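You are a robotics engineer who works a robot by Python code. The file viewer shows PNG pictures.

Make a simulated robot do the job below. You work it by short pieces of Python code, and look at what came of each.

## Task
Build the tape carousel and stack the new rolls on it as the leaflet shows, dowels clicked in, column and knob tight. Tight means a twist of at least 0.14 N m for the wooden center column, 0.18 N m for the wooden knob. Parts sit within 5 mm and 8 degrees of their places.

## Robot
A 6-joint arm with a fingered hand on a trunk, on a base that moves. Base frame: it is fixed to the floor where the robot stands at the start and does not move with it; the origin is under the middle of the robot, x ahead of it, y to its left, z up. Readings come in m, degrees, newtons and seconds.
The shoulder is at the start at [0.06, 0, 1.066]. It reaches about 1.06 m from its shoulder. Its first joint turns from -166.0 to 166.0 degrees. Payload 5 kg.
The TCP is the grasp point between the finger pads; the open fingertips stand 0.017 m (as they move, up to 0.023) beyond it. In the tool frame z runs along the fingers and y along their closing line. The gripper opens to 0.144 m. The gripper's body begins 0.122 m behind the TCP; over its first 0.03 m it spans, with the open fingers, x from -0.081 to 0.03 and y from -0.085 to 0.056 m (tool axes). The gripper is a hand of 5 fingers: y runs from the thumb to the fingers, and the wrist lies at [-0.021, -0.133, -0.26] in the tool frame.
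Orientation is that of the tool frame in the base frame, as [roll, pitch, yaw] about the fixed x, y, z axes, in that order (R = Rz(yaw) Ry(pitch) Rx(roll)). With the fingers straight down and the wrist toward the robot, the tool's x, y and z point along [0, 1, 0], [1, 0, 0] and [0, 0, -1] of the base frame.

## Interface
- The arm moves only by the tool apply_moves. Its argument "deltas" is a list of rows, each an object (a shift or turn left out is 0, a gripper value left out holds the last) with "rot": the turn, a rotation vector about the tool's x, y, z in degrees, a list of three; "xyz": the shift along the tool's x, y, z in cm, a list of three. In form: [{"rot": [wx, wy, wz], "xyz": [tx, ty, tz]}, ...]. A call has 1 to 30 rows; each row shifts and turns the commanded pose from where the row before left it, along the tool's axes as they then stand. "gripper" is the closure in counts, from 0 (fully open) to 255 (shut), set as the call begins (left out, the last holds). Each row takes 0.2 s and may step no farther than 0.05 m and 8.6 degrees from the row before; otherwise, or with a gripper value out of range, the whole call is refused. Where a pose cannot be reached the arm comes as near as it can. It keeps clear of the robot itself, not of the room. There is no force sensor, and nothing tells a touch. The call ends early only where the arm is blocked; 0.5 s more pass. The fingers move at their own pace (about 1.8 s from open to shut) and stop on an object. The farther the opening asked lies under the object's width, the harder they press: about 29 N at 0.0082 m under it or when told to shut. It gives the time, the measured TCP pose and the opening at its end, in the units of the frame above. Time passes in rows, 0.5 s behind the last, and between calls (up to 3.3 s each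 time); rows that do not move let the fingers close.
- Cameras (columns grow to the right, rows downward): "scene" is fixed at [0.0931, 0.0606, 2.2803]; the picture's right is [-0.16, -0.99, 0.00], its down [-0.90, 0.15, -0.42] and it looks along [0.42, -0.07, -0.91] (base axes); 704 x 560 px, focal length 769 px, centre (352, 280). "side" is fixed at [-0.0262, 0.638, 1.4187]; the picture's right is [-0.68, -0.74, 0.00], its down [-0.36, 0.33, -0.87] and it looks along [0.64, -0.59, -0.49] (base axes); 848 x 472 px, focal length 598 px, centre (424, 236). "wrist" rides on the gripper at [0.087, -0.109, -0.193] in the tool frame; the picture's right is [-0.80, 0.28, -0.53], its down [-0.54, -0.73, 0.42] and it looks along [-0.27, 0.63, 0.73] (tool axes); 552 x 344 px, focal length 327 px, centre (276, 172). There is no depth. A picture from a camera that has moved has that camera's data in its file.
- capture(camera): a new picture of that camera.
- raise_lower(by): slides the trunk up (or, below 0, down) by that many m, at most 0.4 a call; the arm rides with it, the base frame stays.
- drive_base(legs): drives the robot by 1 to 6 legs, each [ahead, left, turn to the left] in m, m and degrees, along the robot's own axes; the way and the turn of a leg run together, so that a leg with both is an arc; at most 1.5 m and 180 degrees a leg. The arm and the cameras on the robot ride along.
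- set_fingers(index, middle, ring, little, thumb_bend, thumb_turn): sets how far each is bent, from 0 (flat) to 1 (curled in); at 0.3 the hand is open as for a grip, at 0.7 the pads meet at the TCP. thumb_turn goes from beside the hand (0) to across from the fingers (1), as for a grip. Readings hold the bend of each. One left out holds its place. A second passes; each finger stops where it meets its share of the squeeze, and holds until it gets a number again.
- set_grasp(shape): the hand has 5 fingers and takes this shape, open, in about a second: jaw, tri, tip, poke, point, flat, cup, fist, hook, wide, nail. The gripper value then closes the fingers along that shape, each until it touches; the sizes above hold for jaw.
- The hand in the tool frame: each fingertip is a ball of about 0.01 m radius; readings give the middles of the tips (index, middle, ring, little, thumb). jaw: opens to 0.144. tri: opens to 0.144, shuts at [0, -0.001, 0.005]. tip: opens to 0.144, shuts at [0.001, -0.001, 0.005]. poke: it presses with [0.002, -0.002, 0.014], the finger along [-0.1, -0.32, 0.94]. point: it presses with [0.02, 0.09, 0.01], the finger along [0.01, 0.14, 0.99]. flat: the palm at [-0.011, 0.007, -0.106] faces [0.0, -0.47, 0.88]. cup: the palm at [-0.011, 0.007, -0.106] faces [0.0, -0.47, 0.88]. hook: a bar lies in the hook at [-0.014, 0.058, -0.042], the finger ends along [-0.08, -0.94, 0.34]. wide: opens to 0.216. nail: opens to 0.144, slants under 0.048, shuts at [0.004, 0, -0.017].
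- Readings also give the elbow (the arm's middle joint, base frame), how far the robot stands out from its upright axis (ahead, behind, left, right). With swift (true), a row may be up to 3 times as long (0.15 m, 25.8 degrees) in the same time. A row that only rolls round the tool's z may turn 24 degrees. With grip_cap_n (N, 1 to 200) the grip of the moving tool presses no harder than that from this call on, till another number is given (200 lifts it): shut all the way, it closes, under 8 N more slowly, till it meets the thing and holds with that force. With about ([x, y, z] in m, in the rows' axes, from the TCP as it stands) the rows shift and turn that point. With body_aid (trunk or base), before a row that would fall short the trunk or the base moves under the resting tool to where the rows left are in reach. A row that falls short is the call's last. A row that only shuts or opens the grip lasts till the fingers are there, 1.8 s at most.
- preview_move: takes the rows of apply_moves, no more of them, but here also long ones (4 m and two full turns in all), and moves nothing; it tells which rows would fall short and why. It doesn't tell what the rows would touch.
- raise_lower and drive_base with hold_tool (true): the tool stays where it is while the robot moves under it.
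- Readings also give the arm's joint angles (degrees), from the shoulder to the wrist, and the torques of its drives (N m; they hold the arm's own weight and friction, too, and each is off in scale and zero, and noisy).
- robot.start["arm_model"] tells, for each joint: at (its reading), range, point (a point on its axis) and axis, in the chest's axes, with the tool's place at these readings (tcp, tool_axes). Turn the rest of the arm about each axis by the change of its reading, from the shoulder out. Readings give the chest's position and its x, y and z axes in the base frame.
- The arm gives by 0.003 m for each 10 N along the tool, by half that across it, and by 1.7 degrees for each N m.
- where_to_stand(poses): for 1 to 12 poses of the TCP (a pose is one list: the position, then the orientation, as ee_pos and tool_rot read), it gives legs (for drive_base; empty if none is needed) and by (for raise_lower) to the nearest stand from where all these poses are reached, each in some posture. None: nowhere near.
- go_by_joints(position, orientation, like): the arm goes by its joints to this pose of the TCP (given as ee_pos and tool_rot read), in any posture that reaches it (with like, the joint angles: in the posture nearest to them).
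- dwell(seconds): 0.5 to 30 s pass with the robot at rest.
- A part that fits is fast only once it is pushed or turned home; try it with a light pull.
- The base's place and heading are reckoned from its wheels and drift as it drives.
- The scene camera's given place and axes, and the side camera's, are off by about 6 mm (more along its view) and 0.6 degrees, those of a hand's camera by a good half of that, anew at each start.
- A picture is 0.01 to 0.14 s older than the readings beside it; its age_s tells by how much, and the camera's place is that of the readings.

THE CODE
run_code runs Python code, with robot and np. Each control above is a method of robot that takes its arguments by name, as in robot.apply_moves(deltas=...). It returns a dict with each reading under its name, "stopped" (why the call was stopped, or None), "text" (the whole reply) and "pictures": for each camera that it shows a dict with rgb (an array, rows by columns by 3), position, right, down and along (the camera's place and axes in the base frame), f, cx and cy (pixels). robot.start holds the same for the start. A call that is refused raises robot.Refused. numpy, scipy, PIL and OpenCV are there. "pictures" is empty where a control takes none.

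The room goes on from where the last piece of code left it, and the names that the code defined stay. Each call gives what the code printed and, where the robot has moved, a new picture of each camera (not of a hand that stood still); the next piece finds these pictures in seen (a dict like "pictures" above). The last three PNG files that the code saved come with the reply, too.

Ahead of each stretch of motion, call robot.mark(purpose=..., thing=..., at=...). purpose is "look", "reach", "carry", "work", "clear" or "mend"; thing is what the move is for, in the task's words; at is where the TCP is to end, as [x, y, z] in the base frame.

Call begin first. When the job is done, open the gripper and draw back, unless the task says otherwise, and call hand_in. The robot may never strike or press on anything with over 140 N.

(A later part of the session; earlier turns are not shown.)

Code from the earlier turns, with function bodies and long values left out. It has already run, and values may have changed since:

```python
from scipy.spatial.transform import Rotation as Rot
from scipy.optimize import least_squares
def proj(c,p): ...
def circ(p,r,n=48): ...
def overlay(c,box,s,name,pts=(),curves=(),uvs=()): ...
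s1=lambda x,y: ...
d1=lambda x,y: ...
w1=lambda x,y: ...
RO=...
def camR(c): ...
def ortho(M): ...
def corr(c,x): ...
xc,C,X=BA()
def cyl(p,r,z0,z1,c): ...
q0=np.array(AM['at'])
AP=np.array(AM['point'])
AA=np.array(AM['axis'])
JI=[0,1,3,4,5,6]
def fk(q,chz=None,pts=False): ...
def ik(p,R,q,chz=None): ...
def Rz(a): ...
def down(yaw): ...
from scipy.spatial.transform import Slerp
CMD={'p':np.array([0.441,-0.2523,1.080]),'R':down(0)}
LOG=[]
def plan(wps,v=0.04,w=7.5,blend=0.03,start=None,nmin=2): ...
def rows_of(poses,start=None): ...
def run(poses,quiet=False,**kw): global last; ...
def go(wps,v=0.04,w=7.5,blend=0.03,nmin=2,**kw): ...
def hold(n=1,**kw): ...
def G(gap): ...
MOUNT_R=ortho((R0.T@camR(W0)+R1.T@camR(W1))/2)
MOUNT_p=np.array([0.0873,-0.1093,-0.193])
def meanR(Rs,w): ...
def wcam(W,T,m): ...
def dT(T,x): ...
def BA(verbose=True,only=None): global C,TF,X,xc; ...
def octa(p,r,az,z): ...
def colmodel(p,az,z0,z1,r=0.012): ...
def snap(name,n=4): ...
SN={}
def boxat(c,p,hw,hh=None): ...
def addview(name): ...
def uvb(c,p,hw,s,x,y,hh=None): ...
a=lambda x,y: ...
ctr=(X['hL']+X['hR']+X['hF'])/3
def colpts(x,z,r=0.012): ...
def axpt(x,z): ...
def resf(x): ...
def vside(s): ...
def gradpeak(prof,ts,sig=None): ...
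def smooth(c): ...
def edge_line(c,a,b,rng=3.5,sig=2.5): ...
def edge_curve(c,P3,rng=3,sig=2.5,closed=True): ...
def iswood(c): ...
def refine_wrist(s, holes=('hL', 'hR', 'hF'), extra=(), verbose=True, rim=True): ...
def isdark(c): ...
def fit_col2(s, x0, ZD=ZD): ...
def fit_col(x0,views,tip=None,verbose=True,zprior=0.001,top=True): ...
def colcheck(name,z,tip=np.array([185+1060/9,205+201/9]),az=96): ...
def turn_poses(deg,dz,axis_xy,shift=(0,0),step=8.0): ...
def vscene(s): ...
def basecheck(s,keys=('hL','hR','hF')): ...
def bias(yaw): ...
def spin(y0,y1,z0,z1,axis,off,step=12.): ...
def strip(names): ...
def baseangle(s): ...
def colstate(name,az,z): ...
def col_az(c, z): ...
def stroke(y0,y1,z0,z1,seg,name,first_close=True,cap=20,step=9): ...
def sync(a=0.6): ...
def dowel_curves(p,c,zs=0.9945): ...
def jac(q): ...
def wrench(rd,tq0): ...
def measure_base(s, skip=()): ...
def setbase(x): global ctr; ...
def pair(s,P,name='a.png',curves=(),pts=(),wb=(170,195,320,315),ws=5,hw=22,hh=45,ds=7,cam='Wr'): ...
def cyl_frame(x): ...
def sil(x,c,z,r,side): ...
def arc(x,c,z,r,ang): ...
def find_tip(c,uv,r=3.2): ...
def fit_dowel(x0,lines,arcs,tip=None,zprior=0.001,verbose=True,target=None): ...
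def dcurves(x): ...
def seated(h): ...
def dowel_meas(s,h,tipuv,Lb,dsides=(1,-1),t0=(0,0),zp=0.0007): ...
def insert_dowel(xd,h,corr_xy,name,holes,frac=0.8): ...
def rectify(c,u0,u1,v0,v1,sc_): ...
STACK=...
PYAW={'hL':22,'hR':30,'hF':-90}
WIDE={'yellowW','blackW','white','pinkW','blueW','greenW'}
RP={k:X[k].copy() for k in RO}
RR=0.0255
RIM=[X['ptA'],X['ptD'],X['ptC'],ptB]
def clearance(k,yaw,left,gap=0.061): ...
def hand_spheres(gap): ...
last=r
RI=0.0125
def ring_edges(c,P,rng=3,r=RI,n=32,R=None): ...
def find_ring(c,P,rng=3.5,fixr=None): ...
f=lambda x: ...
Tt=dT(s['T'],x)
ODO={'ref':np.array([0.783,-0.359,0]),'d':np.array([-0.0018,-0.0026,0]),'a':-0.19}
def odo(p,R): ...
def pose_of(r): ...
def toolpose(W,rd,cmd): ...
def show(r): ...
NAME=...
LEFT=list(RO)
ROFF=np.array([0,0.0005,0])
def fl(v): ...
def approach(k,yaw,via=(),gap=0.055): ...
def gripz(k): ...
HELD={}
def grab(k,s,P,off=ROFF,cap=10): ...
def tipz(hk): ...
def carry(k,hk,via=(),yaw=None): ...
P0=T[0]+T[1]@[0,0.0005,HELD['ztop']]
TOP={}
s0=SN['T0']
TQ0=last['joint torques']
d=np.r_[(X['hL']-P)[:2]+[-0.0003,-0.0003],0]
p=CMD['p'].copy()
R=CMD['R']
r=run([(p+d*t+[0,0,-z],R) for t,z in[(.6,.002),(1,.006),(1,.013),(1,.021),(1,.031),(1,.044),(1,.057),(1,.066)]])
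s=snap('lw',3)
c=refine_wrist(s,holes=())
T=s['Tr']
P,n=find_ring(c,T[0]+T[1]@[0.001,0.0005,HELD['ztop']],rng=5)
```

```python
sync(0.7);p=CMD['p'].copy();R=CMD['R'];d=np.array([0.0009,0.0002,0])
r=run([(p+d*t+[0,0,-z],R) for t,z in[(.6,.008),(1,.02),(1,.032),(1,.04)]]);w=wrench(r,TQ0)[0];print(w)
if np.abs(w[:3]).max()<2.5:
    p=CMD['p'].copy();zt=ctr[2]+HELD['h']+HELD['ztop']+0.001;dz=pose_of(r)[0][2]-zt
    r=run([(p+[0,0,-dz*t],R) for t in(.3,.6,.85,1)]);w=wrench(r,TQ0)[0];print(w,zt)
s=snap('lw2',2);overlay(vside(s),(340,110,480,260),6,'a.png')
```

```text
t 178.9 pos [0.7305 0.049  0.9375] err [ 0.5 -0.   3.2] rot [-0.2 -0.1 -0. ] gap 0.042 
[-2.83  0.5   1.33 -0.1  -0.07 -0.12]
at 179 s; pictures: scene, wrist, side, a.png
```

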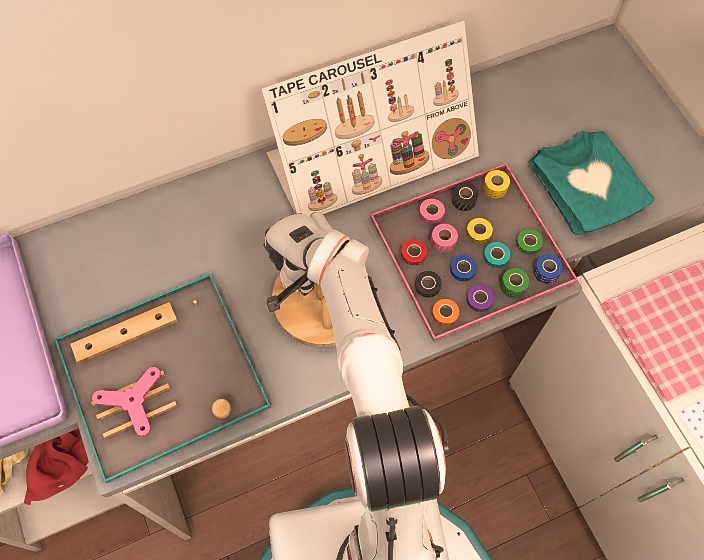

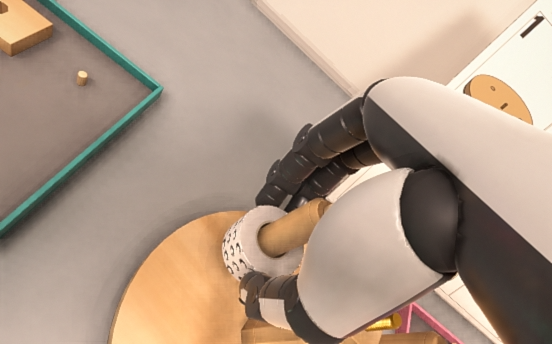

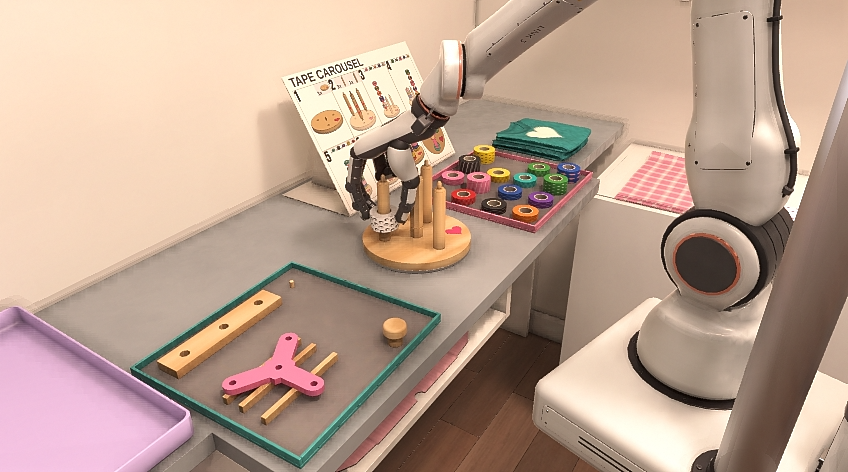

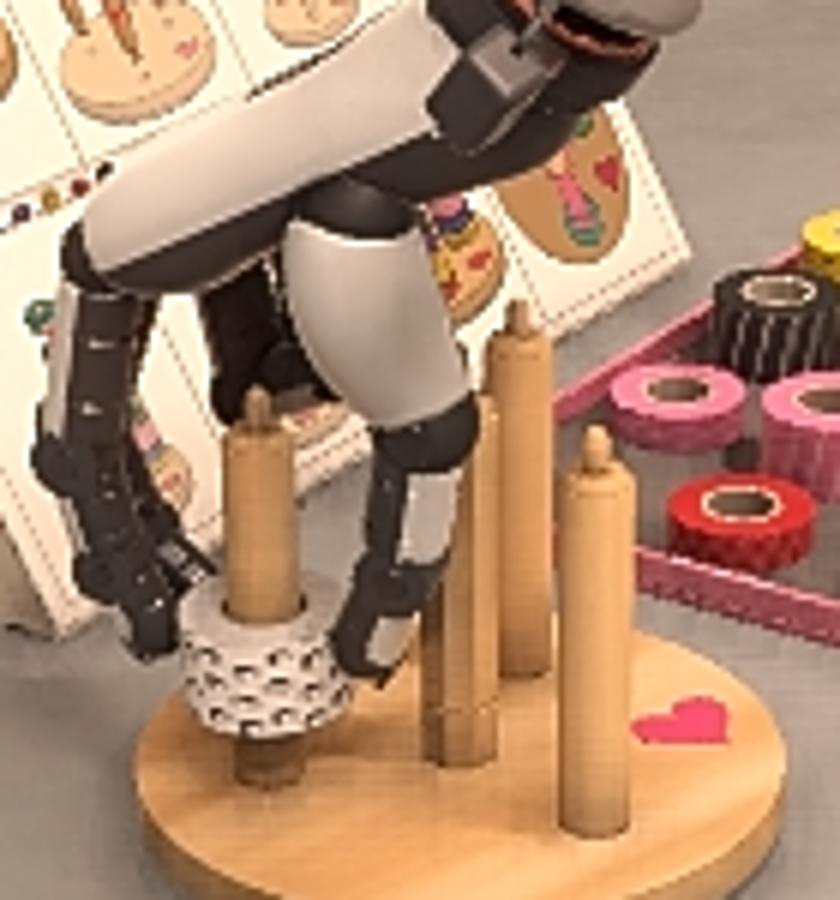

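```python
def gfeat(q):
    T=np.eye(4);A=[];O=[];Ts=[]
    for i in JI:
        A.append(T[:3,:3]@(AA[i]/np.linalg.norm(AA[i])));O.append(T[:3,:3]@AP[i]+T[:3,3])
        R=Rot.from_rotvec(AA[i]/np.linalg.norm(AA[i])*np.radians(q[i]-q0[i])).as_matrix();M=np.eye(4);M[:3,:3]=R;M[:3,3]=AP[i]-R@AP[i];T=T@M;Ts.append(T.copy())
    F_=np.zeros((6,24));g=np.array([0,0,9.81])
    for i in range(6):
        for j in range(i,6):
            c=Ts[j][:3,:3]@AP[JI[j]]+Ts[j][:3,3];F_[i,4*j]=np.cross(c-O[i],g)@A[i]
            for k in range(3):F_[i,4*j+1+k]=np.cross(Ts[j][:3,k],g)@A[i]
    return F_
def fit_grav():
    global GP
    D_=[(l[2]['joint angles'],np.array(l[2]['joint torques'])[JI]) for l in LOG if l[2]['finger_gap']>0.04 or l[2]['ee_pos'][2]>1.003]+[(robot.start['joint angles'],np.array(robot.start['joint torques'])[JI])]
    Fs=np.array([gfeat(q) for q,t in D_]);Ts=np.array([t for q,t in D_]);sg=np.array([.4,.5,.4,.12,.12,.04])
    f=lambda x:np.r_[(((Fs@x[:24])*(1+x[24:30])+x[30:36]-Ts)/sg).ravel(),x[:24]/np.tile([3,.5,.5,.5],6),x[24:30]/0.05,x[30:36]/2]
    o=least_squares(f,np.zeros(36),loss='soft_l1');GP=o.x;print(len(D_),'rms',np.sqrt(((o.fun[:Ts.size].reshape(-1,6)*sg)**2).mean(0)).round(2))
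def load(r):
    t0=np.zeros(7);t0[JI]=(gfeat(r['joint angles'])@GP[:24])*(1+GP[24:30])+GP[30:36];return wrench(r,t0)[0]
fit_grav()
for l in LOG[-4:]:print(load(l[2]))
print(load(SN['C8']['rd']))
```

```text
27 rms [0.43 0.3  0.28 0.05 0.06 0.04]
[ 0.52 -0.32 -0.09  0.    0.   -0.09]
[-0.03 -0.26 -0.19  0.03 -0.02  0.06]
[ 0.53 -0.13  0.46  0.    0.02  0.03]
[ 0.25  0.77 -0.18 -0.05 -0.02 -0.01]
[ 2.5  -4.06 -1.21  0.08 -0.02 -0.34]
at 179 s; pictures: none, as the robot has not moved
```

```python
sync(0.7);p=CMD['p'].copy();R=CMD['R'];zt=ctr[2]+HELD['h']+HELD['ztop']+0.001;dz=pose_of(last)[0][2]-zt
r=run([(p+[0,0,-dz*t],R) for t in(.3,.6,.85,1)]);w=load(r);print(w,zt)
s=snap('lw3',2);overlay(vside(s),(340,130,480,260),5,'a.png')
def release(k,hk):
    robot.mark(purpose='clear',thing=NAME[k],at=fl([X[hk][0],X[hk][1],1.055]))
    r=hold(1,gripper=G(0.058),quiet=True);sync(0.7)
    return [(np.r_[CMD['p'][:2],1.065],None)]
def leave(k,yaw):
    # up off the dowel, then on toward the tray
    p=CMD['p'].copy();d=RP[k][:2]-p[:2];L=np.linalg.norm(d);Rm=Slerp([0,1],Rot.from_matrix([CMD['R'],down(yaw)]))(min(0.6,0.17/L)).as_matrix()
    return [(np.r_[p[:2],1.07],None),(np.r_[p[:2]+d*min(0.75,0.19/L),1.065],Rm)]
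assert np.abs(w[:3]).max()<4
release('white','hL')
s,P,n=approach('blueW',-30,via=leave('blueW',-30))
overlay(s['Wc'],(150,150,340,344),3,'b.png',curves=[circ(P,RI),circ(P,RR)])
```

```text
t 180.2 pos [0.7309 0.0499 0.9087] err [ 0.5  0.9 -1.1] rot [-0.  -0.1 -0. ] gap 0.0428 
[-1.14  0.23 -1.83 -0.01  0.01 -0.03] 0.9107469844417483
t 186.8 pos [ 0.6872 -0.4543  0.9243] err [ 0.2 -1.   2.3] rot [-0.   0.4 -0.1] gap 0.055 
ring 32 [ 0.5 -0.8  0. ] others [('yellowW', [1.8, -0.1]), ('yellowN', [0.8, -0.1]), ('greenN', [0.9, -0.8]), ('teal', [0.7, 0.1]), ('greenW', [0.3, 0.0])] tool [ 0.687  -0.4542  0.9234]
at 187 s; pictures: scene, wrist, side, a.png, b.png
```

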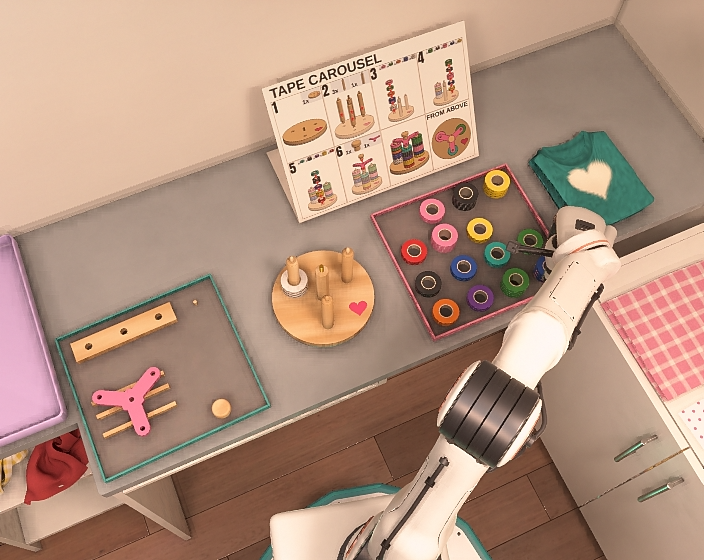

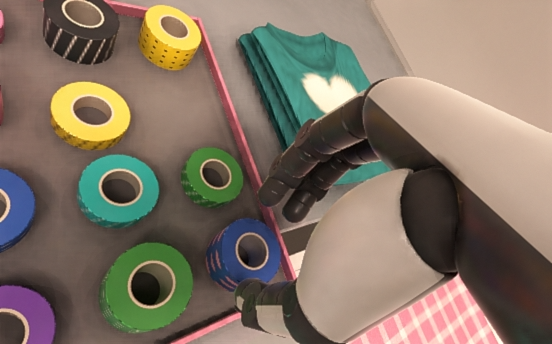

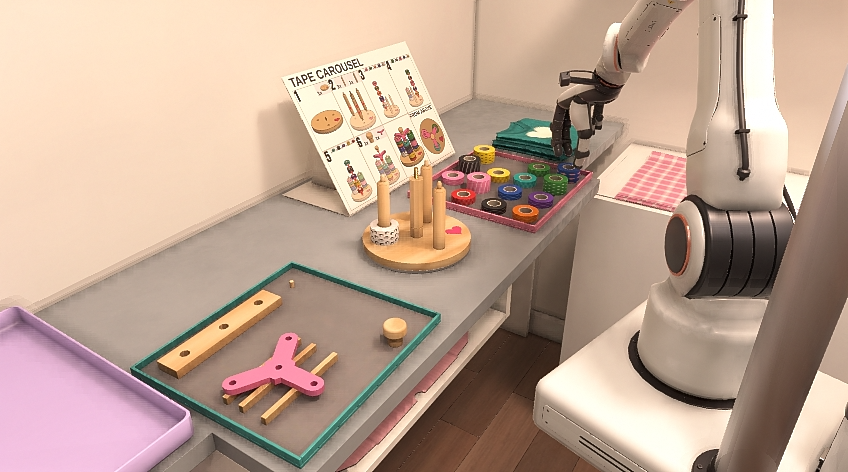

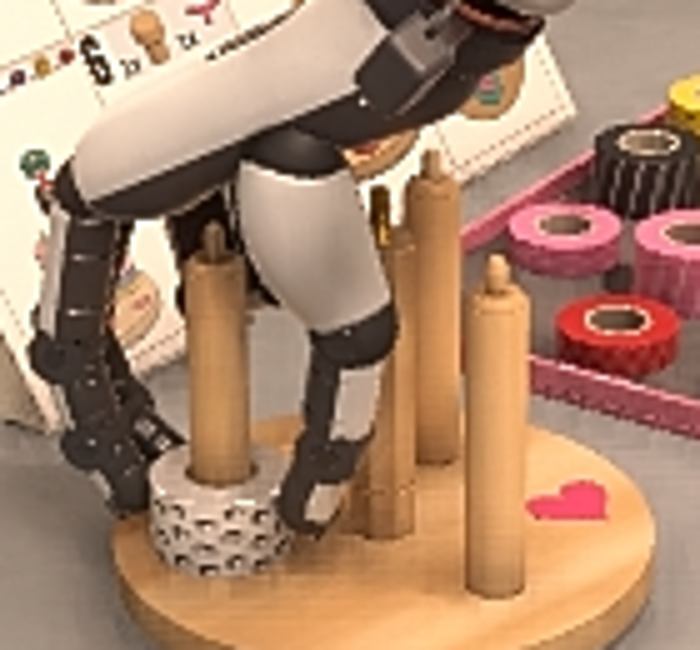

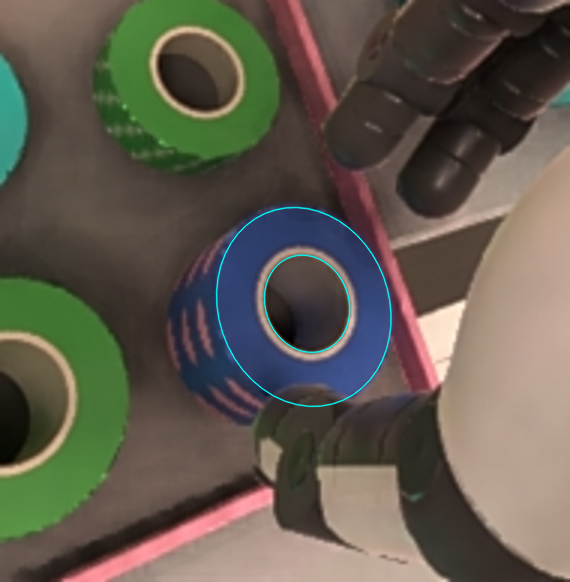

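```python
LEVEL={k:0.0 for k in STACK};LEVEL['hL']=0.030
def grab(k,s,P,off=ROFF,cap=10):
    T=s['T'];R=CMD['R'];g=np.r_[P[:2],gripz(k)]-T[1]@off;d=g-T[0];p=CMD['p'].copy()
    r=run([(p+[d[0],d[1],d[2]*t],R) for t in(0.2,0.5,0.8,0.95,1)],quiet=True);w=load(r);show(r);print(' load',w[:3])
    assert np.abs(w[:3]).max()<5
    z0=pose_of(r)[0][2]
    r=hold(1,gripper=255,grip_cap_n=cap);f=r['fingertips'];print(' tips',f[0],f[1],f[4])
    HELD.update(k=k,ztop=0.5*(z0+pose_of(r)[0][2])-RP[k][2],h=0.030 if k in WIDE else 0.015)
    assert 0.038<r['finger_gap']<0.053
    LEFT.remove(k);return r
def hover_meas(k,hk,name='a.png'):
    s=snap('hv_'+k,3);c=refine_wrist(s,holes=());T=s['Tr']
    P,n=find_ring(c,T[0]+T[1]@[0.0005,0.0005,HELD['ztop']],rng=5);print(' ring',n,'roll in tool',(T[1].T@(P-T[0])*1000).round(1),'off mm',((P-X[hk])[:2]*1000).round(1),'ztop',round(HELD['ztop'],4))
    pair(s,tipz(hk),name=name,curves=[circ(P,RI),circ(P,RR),circ(P-[0,0,HELD['h']],RR)]+seated(X[hk])[1:3],wb=(190,180,330,320),ws=3,hw=28,hh=30,ds=7)
    return s,P,n
def lower(k,hk,s,P):
    d=np.r_[(X[hk]-P)[:2],0];p=CMD['p'].copy();R=CMD['R'];zt=max(ctr[2]+LEVEL[hk]+HELD['h']+HELD['ztop']+0.0012,0.909);D_=s['Tr'][0][2]-zt
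    zs=[0.002,0.007,0.014,0.022,0.031]
    zs=[z for z in zs if z<D_-0.006];rem=D_-zs[-1];n=int(np.ceil(rem/0.016))+1;sp=np.ones(n);sp[-1]=0.35;zs+=list(zs[-1]+rem*np.cumsum(sp)/sp.sum())
    r=run([(p+d*(0.7 if i==0 else 1)-[0,0,z],R) for i,z in enumerate(zs)]);w=load(r);print(' load',w[:3],'target z',round(zt,4),'gap',r['finger_gap'])
    assert np.abs(w[:3]).max()<7 and r['finger_gap']>0.038
    LEVEL[hk]+=HELD['h']
def cycle(k,hk,s,P,nxt=None,nyaw=None,**kw):
    grab(k,s,P);carry(k,hk);s,P,n=hover_meas(k,hk)
    assert n>=14 and np.linalg.norm((P-X[hk])[:2])<0.006
    lower(k,hk,s,P);release(k,hk)
    if nxt: return approach(nxt,nyaw,via=leave(nxt,nyaw),**kw)
s,P,n=cycle('blueW','hL',s,P,'orange',-33)
overlay(s['Wc'],(150,150,340,344),3,'b.png',curves=[circ(P,RI),circ(P,RR)])
```

```text
t 188.2 pos [ 0.6879 -0.4531  0.8902] err [ 0.3  0.8 -2. ] rot [-0.   0.3 -0.1] gap 0.055 
 load [ 0.49  0.22 -0.53]
t 189.7 pos [ 0.6878 -0.4531  0.8902] err [ 0.2  0.8 -2. ] rot [-0.   0.3 -0.1] gap 0.0433 
 tips [0.0122, 0.0306, 0.0054] [-0.0116, 0.0319, 0.0056] [-0.0002, -0.0325, 0.0042]
t 194.7 pos [0.7284 0.0536 1.0409] err [-0.9  1.8 -0.1] rot [-0.1 -0.4  0. ] gap 0.0431 
 tips [0.0122, 0.0306, 0.0054] [-0.0116, 0.0319, 0.0056] [-0.0002, -0.0325, 0.0042]
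refine 21 [-0.88  0.47 -0.49] [ 0.04  0.05 -0.02] med res 0.06 tool [0.7275 0.0537 1.0399]
 ring 26 roll in tool [-1.1  1.1 -3.8] off mm [-0.8  1.1] ztop -0.0038
t 197.4 pos [0.7301 0.0504 0.9388] err [ 0.6 -1.6 -1.3] rot [-0.  -0.   0.1] gap 0.0437 
 load [-0.49 -0.67  1.11] target z 0.9392 gap 0.0437
t 202.1 pos [ 0.6347 -0.232   0.9225] err [3.3 0.1 0.5] rot [0.  0.2 0.2] gap 0.055 
ring 32 [ 0.6 -0.1  0. ] others [('pinkN', [2.5, -0.7]), ('red', [1.6, -0.2]), ('blackN', [1.4, -0.2])] tool [ 0.6342 -0.2319  0.9222]
at 202 s; pictures: scene, wrist, side, a.png, b.png
```

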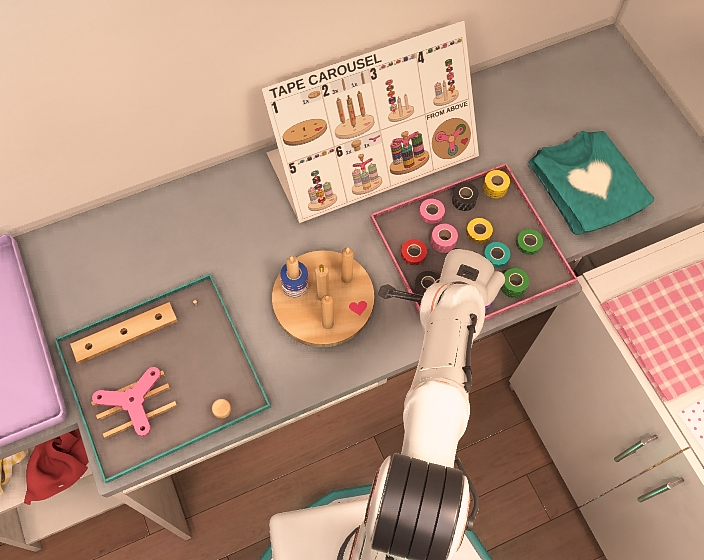

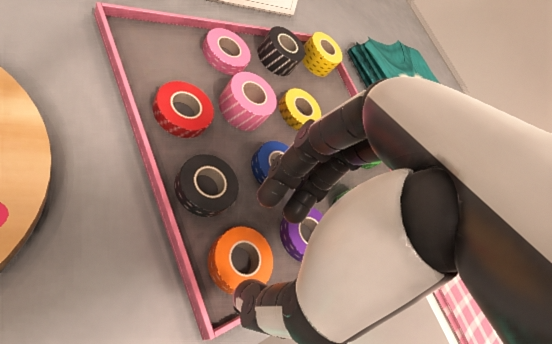

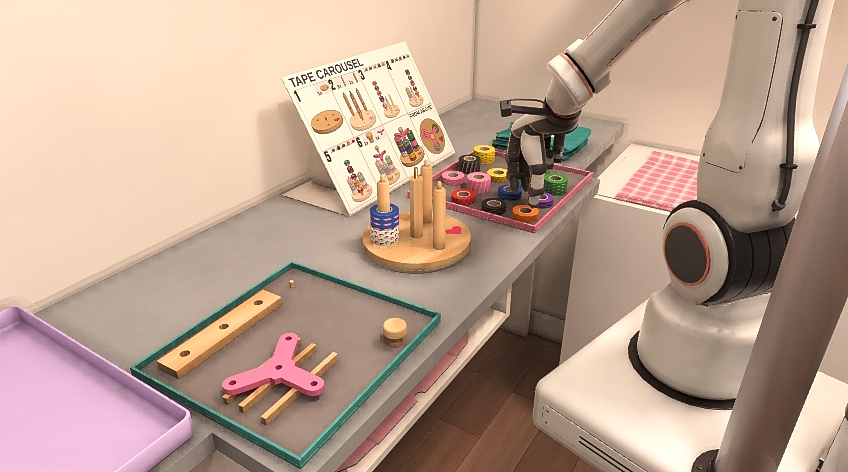

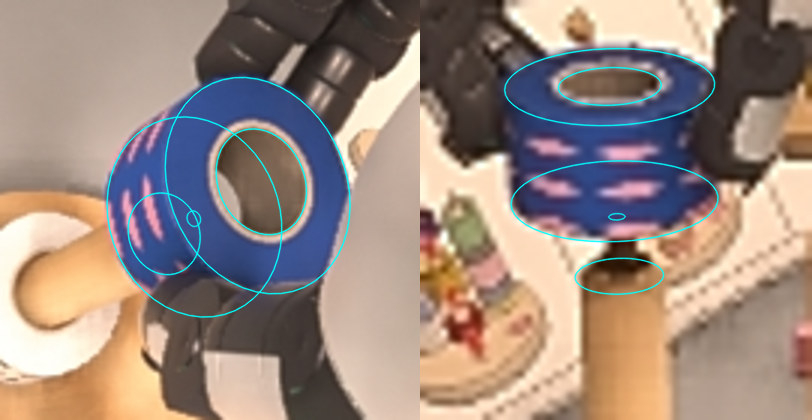

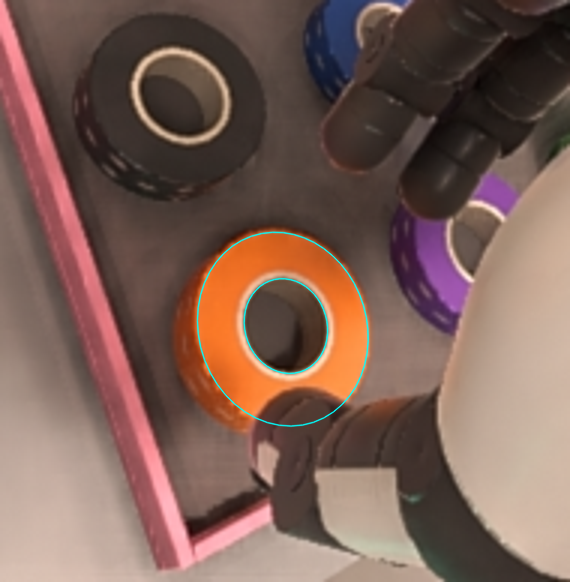

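```python
def gripz(k): return 0.892 if k in WIDE else 0.8818
def grab(k,s,P,off=ROFF,cap=10):
    T=s['T'];R=CMD['R'];g=np.r_[P[:2],gripz(k)]-T[1]@off;d=g-T[0];p=CMD['p'].copy()
    r=run([(p+[d[0],d[1],d[2]*t],R) for t in(0.2,0.5,0.8,0.95,1)],quiet=True);w=load(r);show(r);print(' load',w[:3])
    assert np.abs(w[:3]).max()<6
    z0=pose_of(r)[0][2]
    if k not in WIDE and z0>0.8832 and w[2]>-1.5:
        r=run([(CMD['p']-[0,0,z0-0.8822],R)],quiet=True);z0=pose_of(r)[0][2];print(' lowered',z0.round(4))
    r=hold(1,gripper=255,grip_cap_n=cap);f=r['fingertips'];print(' tips',f[0],f[1],f[4])
    HELD.update(k=k,ztop=0.5*(z0+pose_of(r)[0][2])-RP[k][2],h=0.030 if k in WIDE else 0.015)
    assert 0.038<r['finger_gap']<0.053
    LEFT.remove(k);return r
grab('orange',s,P);carry('orange','hL');s,P,n=hover_meas('orange','hL')
```

```text
t 203.3 pos [ 0.6281 -0.2315  0.8824] err [-3.5  0.9  0.4] rot [-0.1  0.2  0. ] gap 0.0544 
 load [-3.   -0.74 -1.  ]
t 204.0 pos [ 0.6279 -0.2312  0.8839] err [-3.7  1.2  1.9] rot [-0.1  0.2  0.1] gap 0.0405 
 tips [0.013, 0.0308, 0.0057] [-0.0129, 0.0327, 0.0061] [0.0001, -0.0353, 0.0048]
t 207.5 pos [0.7269 0.0511 1.0342] err [-2.4 -0.7  0.7] rot [-0.2  0.1  0. ] gap 0.043 
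 tips [0.0121, 0.0309, 0.0051] [-0.0133, 0.0321, 0.0049] [-0.0002, -0.0327, 0.0045]
refine 11 [-0.08  0.19  0.02] [ 0.01  0.   -0.  ] med res 0.16 tool [0.7267 0.0521 1.0337]
 ring 26 roll in tool [-0.6  0.9  3.7] off mm [-2.  -0.1] ztop 0.0037
at 208 s; pictures: scene, wrist, side, a.png
```

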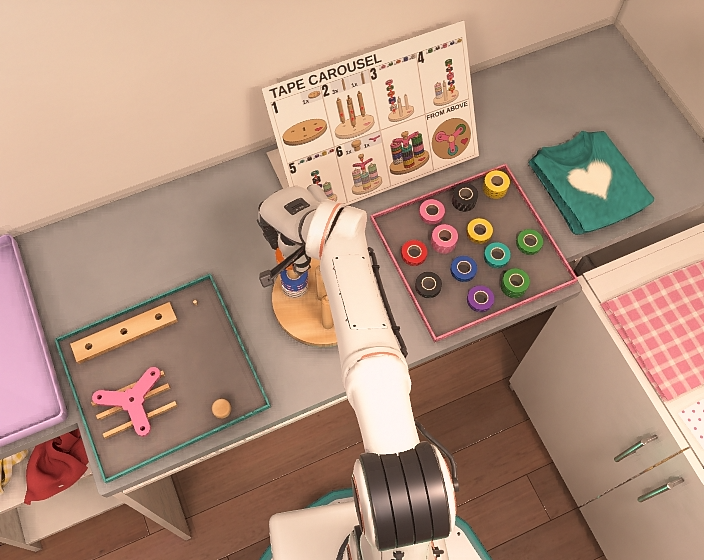

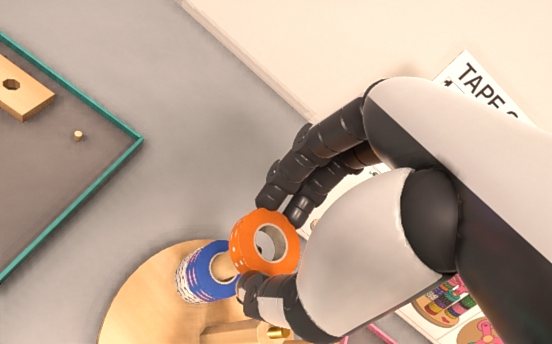

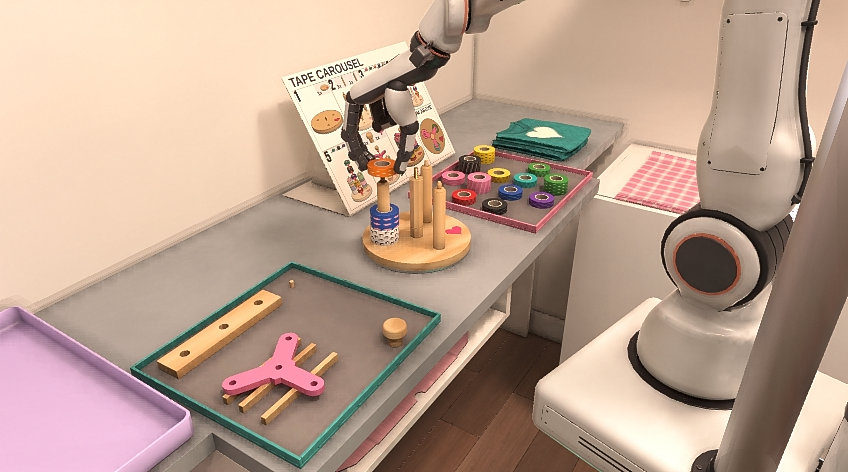

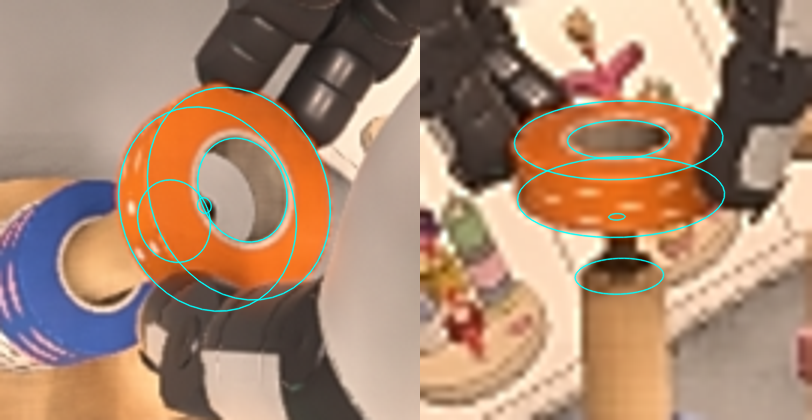

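```python
RP0={k:X[k].copy() for k in RO};BASE={}
for k in RO: BASE[k]=(find_ring(C['S'],RP0[k],rng=2.5),find_ring(C['D'],RP0[k],rng=2))
RIM0=[a.copy() for a in RIM]
def update_rolls(s,verbose=True):
    global RIM
    S_=vscene(s);dd={}
    for k in LEFT:
        P,n=find_ring(S_,RP[k]+(BASE[k][0][0]-RP0[k]),rng=3)
        if P is not None and n>=20: RP[k]=RP0[k]+P-BASE[k][0][0];dd[k]=((RP[k]-RP0[k])[:2]*1000).round(1).tolist()
    if verbose:print('shifts',dd)
    return dd
dd=update_rolls(s);sh=np.r_[np.median(list(dd.values()),0)/1000,0];RIM=[a+sh for a in RIM0]
def sync(a=0.25):
    p,R=pose_of(last);CMD['p']=CMD['p']+min(a,0.25)*(p-CMD['p'])
    e=Rot.from_matrix(R@CMD['R'].T).as_rotvec();CMD['R']=Rot.from_rotvec(0.2*e).as_matrix()@CMD['R']
def grab(k,s,P,off=ROFF,cap=10):
    T=s['T'];R=CMD['R'];p=CMD['p'].copy()
    g=np.r_[0.5*(P[:2]+RP[k][:2]),gripz(k)]-T[1]@off;d=g-(0.35*T[0]+0.65*p)
    r=run([(p+[d[0],d[1],d[2]*t],R) for t in(0.2,0.5,0.8,0.95,1)],quiet=True);w=load(r);show(r);print(' load',w[:3],'vs target',((pose_of(r)[0]-g)*1000).round(1))
    assert np.abs(w[:3]).max()<6
    z0=pose_of(r)[0][2]
    if k not in WIDE and z0>0.8832 and w[2]>-1.5:
        r=run([(CMD['p']-[0,0,z0-0.8822],R)],quiet=True);z0=pose_of(r)[0][2];print(' lowered',z0.round(4))
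    r=hold(1,gripper=255,grip_cap_n=cap);f=r['fingertips'];print(' tips',f[0],f[1],f[4])
    HELD.update(k=k,ztop=0.5*(z0+pose_of(r)[0][2])-RP[k][2],h=0.030 if k in WIDE else 0.015)
    assert 0.038<r['finger_gap']<0.053
    LEFT.remove(k);return r
def lower(k,hk,s,P):
    p=CMD['p'].copy();R=CMD['R'];e=s['Tr'][0]-p;d=np.r_[(X[hk]-P)[:2],0]+np.r_[TB[hk],0];zt=max(ctr[2]+LEVEL[hk]+HELD['h']+HELD['ztop']+0.0012,0.909);D_=p[2]+0.4*e[2]-zt
    zs=[0.002,0.007,0.014,0.022,0.031]
    zs=[z for z in zs if z<D_-0.006];rem=D_-zs[-1];n=int(np.ceil(rem/0.016))+1;sp=np.ones(n);sp[-1]=0.35;zs+=list(zs[-1]+rem*np.cumsum(sp)/sp.sum())
    e[2]=0;r=run([(p+d*(0.7 if i==0 else 1)+e*0.6*min(1,z/0.03)-[0,0,z],R) for i,z in enumerate(zs)]);w=load(r);print(' load',w[:3],'target z',round(zt,4),'gap',r['finger_gap'])
    assert np.abs(w[:3]).max()<7 and r['finger_gap']>0.038
    LEVEL[hk]+=HELD['h']
TB={'hL':np.array([-0.0003,-0.0004]),'hR':np.zeros(2),'hF':np.zeros(2)}
CMD['p'][0]-=0.0005
lower('orange','hL',s,P);release('orange','hL')
s,P,n=approach('greenN',20,via=leave('greenN',20))
overlay(s['Wc'],(150,150,340,344),3,'b.png',curves=[circ(P,RI),circ(P,RR)])
```

```text
shifts {'yellowW': [-0.9, 0.8], 'pinkN': [-1.8, 0.5], 'yellowN': [-1.2, 0.2], 'pinkW': [-1.4, 0.1], 'red': [-1.7, -0.3], 'greenN': [-0.7, -0.1], 'teal': [-1.1, -0.3], 'blueN': [-1.5, -0.2], 'blackN': [-1.7, -0.6], 'greenW': [-1.2, -0.7], 'purple': [-1.0, -0.4]}
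t 209.8 pos [0.7296 0.0529 0.9603] err [ 1.   1.4 -1.6] rot [ 0.1 -0.   0. ] gap 0.043 
 load [-0.26  0.48  0.2 ] target z 0.9617 gap 0.043
t 216.0 pos [ 0.7569 -0.4333  0.921 ] err [ 0.9  2.5 -1. ] rot [ 0.5 -0.1  0.1] gap 0.055 
ring 32 [-0.2 -0.5  0. ] others [('pinkN', [1.0, 0.1]), ('yellowN', [-0.1, 0.2]), ('pinkW', [0.2, 1.0]), ('red', [0.1, 1.0]), ('teal', [-0.4, 0.5]), ('blueN', [-0.3, 0.2]), ('greenW', [-0.5, 0.7])] tool [ 0.7571 -0.4339  0.9208]
at 216 s; pictures: scene, wrist, side, b.png
```

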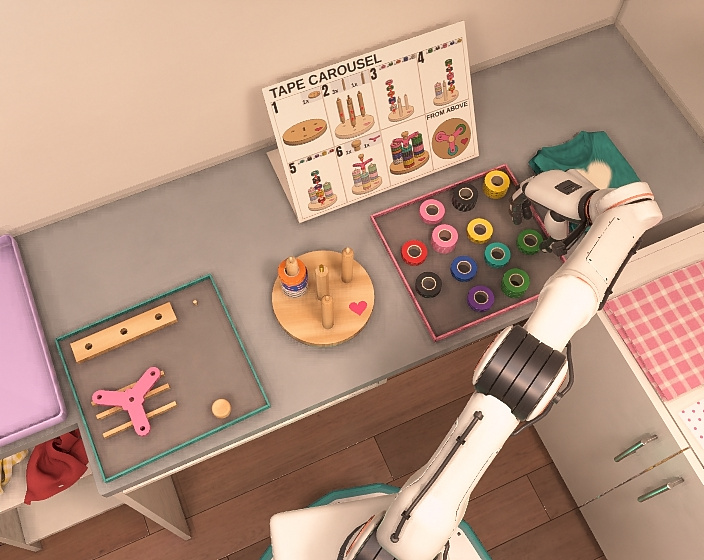

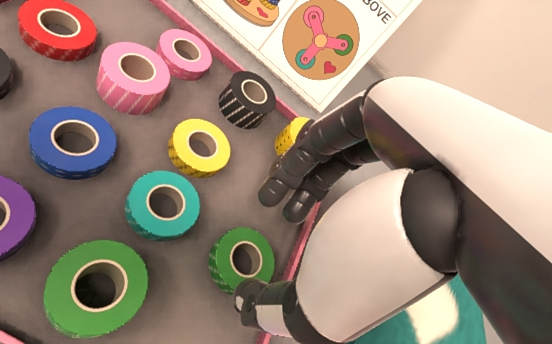

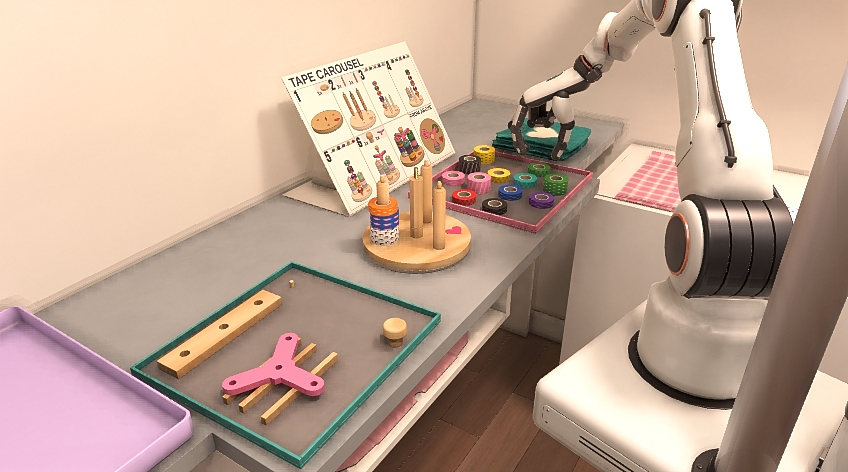

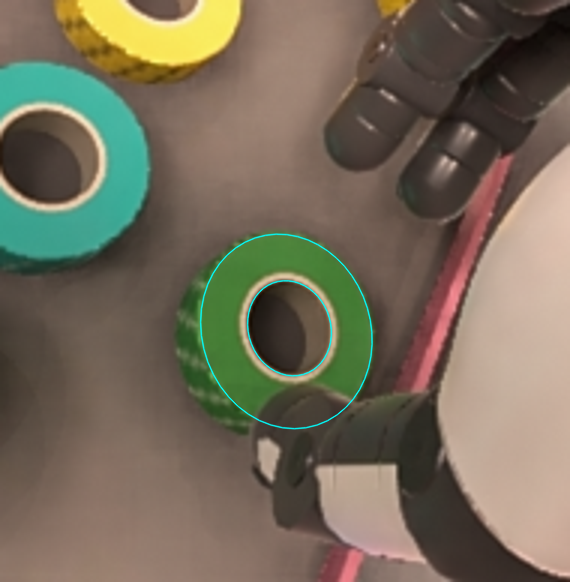

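```python
def clear2(k,yaw,left,gap,off=(0,0),detail=False):
    S=hand_spheres(gap);P=np.r_[RP[k][:2],gripz(k)]+(S[:,:3]-[off[0],off[1],0])@down(yaw).T;res={}
    for o in left:
        dr=np.linalg.norm(P[:,:2]-RP[o][:2],axis=1)-RR;dz=P[:,2]-RP[o][2]
        d=np.where(dz>0,np.hypot(np.maximum(dr,0),dz),dr)-S[:,3]
        if o==k:d=dr-S[:,3];d=d[S[:,2]>-0.003]
        res[o]=d.min()
    for i in range(4):
        a,b=RIM[i][:2],RIM[(i+1)%4][:2];t=np.clip((P[:,:2]-a)@(b-a)/((b-a)@(b-a)),0,1);dr=np.linalg.norm(P[:,:2]-a-t[:,None]*(b-a),axis=1)-0.002;dz=P[:,2]-0.8745
        res['rim%d'%i]=(np.where(dz>0,np.hypot(np.maximum(dr,0),dz),dr)-S[:,3]).min()
    return {a:round(b*1000,1) for a,b in res.items() if b<0.006} if detail else min(res.values())
def reach(k,y):
    p=np.r_[RP[k][:2],gripz(k)];q,e=ik(p,down(-20),np.array([30,35,0,80,0,40,0.]))
    for yy in np.linspace(-20,y,6)[1:]: q,e=ik(p,down(yy),q)
    return e<1e-4 and q[3]>20 and abs(q[6])<170 and abs(q[5])<160,q.round()
def best(k,left,ys,n=4):
    out=[]
    for y in ys:
        b=max((clear2(k,y,left,g,(ox,oy)),g,ox,oy) for g in(0.052,0.055,0.058) for ox in np.arange(-.004,.0041,.002) for oy in np.arange(-.003,.0031,.001));out.append((round(b[0]*1000,1),y,b[1],round(b[2],3),round(b[3],3)))
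    out.sort(reverse=True)
    for o in out[:n]:print(k,[float(v) for v in o],reach(k,o[1]),clear2(k,o[1],left,o[2],o[3:],True))
lf=[k for k in LEFT if k!='greenN']
best('pinkN',lf,range(-60,-10,3),2);best('pinkN',lf,range(50,90,4),6);lf.remove('pinkN')
for k in STACK['hR']+STACK['hF'][:4]: best(k,lf,range(-90,61,5),2);lf.remove(k)
```

```text
pinkN [-0.8, -33.0, 0.055, 0.004, 0.003] (np.True_, array([ 17.,  32.,   0.,  94., -34.,  24.,  33.])) {'blackW': np.float64(-0.5), 'pinkN': np.float64(-0.4), 'rim3': np.float64(-0.8)}
pinkN [-1.0, -36.0, 0.052, 0.002, 0.002] (np.True_, array([ 16.,  32.,   0.,  94., -39.,  26.,  39.])) {'blackW': np.float64(-0.7), 'pinkN': np.float64(-0.4), 'rim3': np.float64(-1.0)}
pinkN [3.9, 82.0, 0.058, -0.004, 0.0] (np.False_, array([  28.,   78.,    0.,   12.,  -10.,  127., -151.])) {'blackW': np.float64(4.5), 'pinkN': np.float64(3.9), 'rim3': np.float64(5.4)}
pinkN [3.3, 78.0, 0.058, -0.004, 0.0] (np.True_, array([  28.,   69.,    0.,   28.,   -3.,  115., -145.])) {'pinkN': np.float64(3.9), 'rim3': np.float64(3.3)}
pinkN [2.5, 86.0, 0.058, -0.004, -0.002] (np.False_, array([  28.,   78.,    0.,   12.,  -12.,  129., -156.])) {'blackW': np.float64(2.8), 'pinkN': np.float64(2.5)}
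pinkN [2.0, 74.0, 0.055, -0.004, 0.0] (np.True_, array([  28.,   65.,    0.,   35.,    2.,  108., -141.])) {'pinkN': np.float64(2.5), 'rim3': np.float64(2.0)}
pinkN [1.0, 70.0, 0.058, -0.004, 0.003] (np.True_, array([  29.,   62.,    0.,   41.,    5.,  102., -137.])) {'pinkN': np.float64(1.0), 'rim3': np.float64(1.1)}
pinkN [0.1, 66.0, 0.055, -0.004, 0.002] (np.True_, array([  29.,   59.,    0.,   46.,    8.,   97., -133.])) {'pinkN': np.float64(0.5), 'rim3': np.float64(0.1)}
yellowN [4.3, 55.0, 0.058, 0.002, 0.0] (np.True_, array([  38.,   53.,    0.,   58.,   12.,   90., -131.])) {'yellowN': np.float64(4.3), 'pinkW': np.float64(5.6), 'teal': np.float64(4.4)}
yellowN [4.3, -30.0, 0.058, 0.002, 0.0] (np.True_, array([28., 29.,  0., 99., -9., 18.,  1.])) {'blackW': np.float64(5.6), 'yellowN': np.float64(4.3)}
blueN [4.3, -25.0, 0.058, 0.002, 0.0] (np.True_, array([ 29.,  16.,   0., 117.,  10.,  11., -18.])) {'pinkW': np.float64(5.4), 'blueN': np.float64(4.3)}
blueN [4.3, -30.0, 0.058, -0.002, 0.0] (np.True_, array([ 27.,  16.,   0., 118., -13.,  11.,   9.])) {'blueN': np.float64(4.3)}
pinkW [4.3, 60.0, 0.058, 0.002, 0.0] (np.True_, array([  33.,   44.,    0.,   71.,   15.,   85., -133.])) {'pinkW': np.float64(4.3), 'red': np.float64(5.6)}
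pinkW [4.3, 55.0, 0.058, 0.002, 0.0] (np.True_, array([  33.,   42.,    0.,   75.,   18.,   80., -128.])) {'pinkW': np.float64(4.3)}
blackN [3.6, -25.0, 0.058, 0.004, 0.0] (np.True_, array([ 21.,   9.,   0., 127., -22.,   9.,  21.])) {'red': np.float64(3.6), 'blackN': np.float64(3.9), 'rim0': np.float64(5.4)}
blackN [3.3, -30.0, 0.058, 0.004, -0.001] (np.True_, array([ 19.,   9.,   0., 127., -44.,  12.,  47.])) {'blackN': np.float64(3.5), 'rim0': np.float64(3.3)}
greenW [4.3, 60.0, 0.058, -0.002, 0.0] (np.True_, array([  48.,   41.,    0.,   76.,    8.,   93., -148.])) {'greenW': np.float64(4.3)}
greenW [4.3, 55.0, 0.058, -0.002, 0.0] (np.True_, array([  48.,   40.,    0.,   79.,   11.,   89., -144.])) {'greenW': np.float64(4.3), 'rim1': np.float64(5.1)}
red [4.3, 40.0, 0.058, 0.002, 0.0] (np.True_, array([  28.,   30.,    0.,   96.,   32.,   58., -114.])) {'red': np.float64(4.3), 'rim0': np.float64(5.0)}
red [4.3, 35.0, 0.058, -0.002, 0.0] (np.True_, array([  28.,   29.,    0.,   99.,   35.,   53., -110.])) {'red': np.float64(4.3), 'rim0': np.float64(4.7)}
yellowW [3.1, -45.0, 0.058, 0.0, 0.002] (np.True_, array([ 26.,  46.,   0.,  69., -32.,  37.,  25.])) {'yellowW': np.float64(3.1), 'blackW': np.float64(5.5), 'rim2': np.float64(3.9), 'rim3': np.float64(3.2)}
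yellowW [2.9, -40.0, 0.055, 0.002, 0.0] (np.True_, array([ 27.,  45.,   0.,  69., -25.,  35.,  16.])) {'yellowW': np.float64(2.9), 'rim2': np.float64(3.5), 'rim3': np.float64(2.9)}
purple [4.3, -35.0, 0.058, -0.002, 0.0] (np.True_, array([ 32.,   9.,   0., 127., -15.,   8.,  13.])) {'purple': np.float64(4.3), 'rim1': np.float64(4.5)}
purple [4.3, -40.0, 0.058, -0.002, 0.0] (np.True_, array([ 31.,   9.,   0., 127., -40.,  11.,  42.])) {'purple': np.float64(4.3)}
blackW [4.3, -50.0, 0.058, 0.002, 0.0] (np.True_, array([ 19.,  39.,   0.,  81., -44.,  38.,  46.])) {'blackW': np.float64(4.3), 'rim3': np.float64(5.3)}
blackW [4.3, -55.0, 0.058, 0.002, 0.0] (np.True_, array([ 18.,  39.,   0.,  79., -48.,  42.,  52.])) {'blackW': np.float64(4.3)}
at 216 s; pictures: none, as the robot has not moved
```

```python
GAP=0.057
PICK={'pinkN':(76,(-0.0035,0)),'yellowN':(-40,(0,0.0005)),'pinkW':(20,(0,0.0005)),'greenW':(-45,(0,0.0005)),'red':(-15,(0,0.0005)),'yellowW':(-45,(0,0.0015)),'purple':(-72,(0,0.0005)),'blackW':(-80,(0,0.0005)),'teal':(-80,(0,0.0005))}
def release(k,hk):
    robot.mark(purpose='clear',thing=NAME[k],at=fl([X[hk][0],X[hk][1],1.055]))
    r=hold(1,gripper=G(GAP),quiet=True);sync()
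def approach(k,via=()):
    yaw,off=PICK[k];off=np.r_[off,0];R=down(yaw);g=np.r_[RP[k][:2],gripz(k)]-R@off
    robot.mark(purpose='reach',thing=NAME[k],at=fl(g))
    r=go(list(via)+[([g[0],g[1],0.975],R),([g[0],g[1],0.921],None)],blend=0.03);sync()
    s=snap('pk_'+k,3);c=s['Wc'];P,n=find_ring(c,RP[k],rng=5)
    print(k,'ring',n,None if P is None else np.round((P-RP[k])*1000,1),'q',r['joint angles'])
    return s,P,n
def cycle(k,hk,s,P,nxt=None,img='a.png'):
    grab(k,s,P,off=np.r_[PICK[k][1],0] if k in PICK else ROFF);carry(k,hk);s,P,n=hover_meas(k,hk,img)
    assert n>=14 and np.linalg.norm((P-X[hk])[:2])<0.006
    dd=update_rolls(s,False);print(' tray shift',np.median(list(dd.values()),0) if dd else None,{a:b for a,b in dd.items() if np.linalg.norm(np.array(b)-np.median(list(dd.values()),0))>1.5})
    lower(k,hk,s,P);release(k,hk)
    if nxt: return approach(nxt,via=leave(nxt,PICK[nxt][0]))
s,P,n=cycle('greenN','hL',s,P,'pinkN')
overlay(s['Wc'],(150,150,340,344),3,'b.png',curves=[circ(P,RI),circ(P,RR)])
lf=[k for k in LEFT if k not in('pinkN','yellowN')];best('blueN',lf,range(55,86,5),3);lf=[k for k in lf if k not in('blueN','pinkW')];best('blackN',lf,list(range(-15,60,5))+list(range(-60,-34,5)),4)
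```

```text
t 217.5 pos [ 0.7564 -0.4369  0.8834] err [ 0.7 -0.4  1.3] rot [ 0.3 -0.1  0.1] gap 0.055 
 load [-0.46  0.46 -2.1 ] vs target [ 0.4 -0.8  1.6]
t 218.2 pos [ 0.7559 -0.4369  0.8836] err [ 0.2 -0.4  1.5] rot [0.2 0.1 0.2] gap 0.0434 
 tips [0.0118, 0.0313, 0.0066] [-0.0118, 0.0313, 0.0053] [-0.0003, -0.0359, 0.0051]
t 223.0 pos [0.7284 0.0499 1.033 ] err [-0.9 -1.9 -1. ] rot [-0.1  0.2  0.2] gap 0.044 
 tips [0.0118, 0.0313, 0.0066] [-0.0126, 0.0311, 0.0052] [-0.0008, -0.0338, 0.004]
refine 17 [-0.28  0.68 -0.18] [ 0.04  0.02 -0.01] med res 0.09 tool [0.728  0.0513 1.0327]
 ring 28 roll in tool [-0.6  1.3  4.1] off mm [-0.3 -0.8] ztop 0.0042
 tray shift [-1.3 -0.2] {}
t 225.3 pos [0.7277 0.0505 0.9767] err [-0.7 -1.2 -0.9] rot [-0.1 -0.2  0.1] gap 0.044 
 load [-0.89 -0.58 -0.33] target z 0.9772 gap 0.044
t 230.2 pos [ 0.854  -0.2519  0.9205] err [-0.3 -0.5 -0.5] rot [0.1 0.3 0. ] gap 0.0561 
pinkN ring 32 [ 0.4 -0.6  0. ] q [28.3, 65.3, 0.0, 29.5, -3.3, 116.4, -143.3]
blueN [4.3, 70.0, 0.058, 0.002, 0.0] (np.True_, array([  37.,   42.,    0.,   77.,    9.,   92., -148.])) {'pinkW': np.float64(5.9), 'blueN': np.float64(4.3)}
blueN [4.3, 65.0, 0.058, -0.002, 0.0] (np.True_, array([  38.,   40.,    0.,   80.,   12.,   88., -144.])) {'pinkW': np.float64(5.0), 'blueN': np.float64(4.3)}
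blueN [3.9, 75.0, 0.058, 0.004, 0.0] (np.True_, array([  37.,   43.,    0.,   74.,    5.,   96., -153.])) {'blueN': np.float64(3.9), 'blackN': np.float64(5.3)}
blackN [1.9, -35.0, 0.055, 0.004, -0.001] (np.True_, array([ 17.,   9.,   0., 127., -56.,  15.,  61.])) {'blackN': np.float64(2.0), 'rim0': np.float64(1.9)}
blackN [0.7, 10.0, 0.055, 0.0, 0.003] (np.True_, array([ 30.,  14.,   0., 120.,  49.,  32., -96.])) {'red': np.float64(0.8), 'blackN': np.float64(0.7)}
blackN [0.3, 45.0, 0.052, 0.0, 0.002] (np.True_, array([  34.,   24.,    0.,  106.,   31.,   62., -126.])) {'red': np.float64(1.8), 'blackN': np.float64(0.3), 'rim0': np.float64(0.3)}
blackN [0.3, -15.0, 0.055, 0.004, 0.002] (np.True_, array([ 24.,  10.,   0., 126.,  33.,  11., -45.])) {'red': np.float64(0.3), 'blackN': np.float64(0.5)}
at 230 s; pictures: scene, wrist, side, a.png, b.png
```

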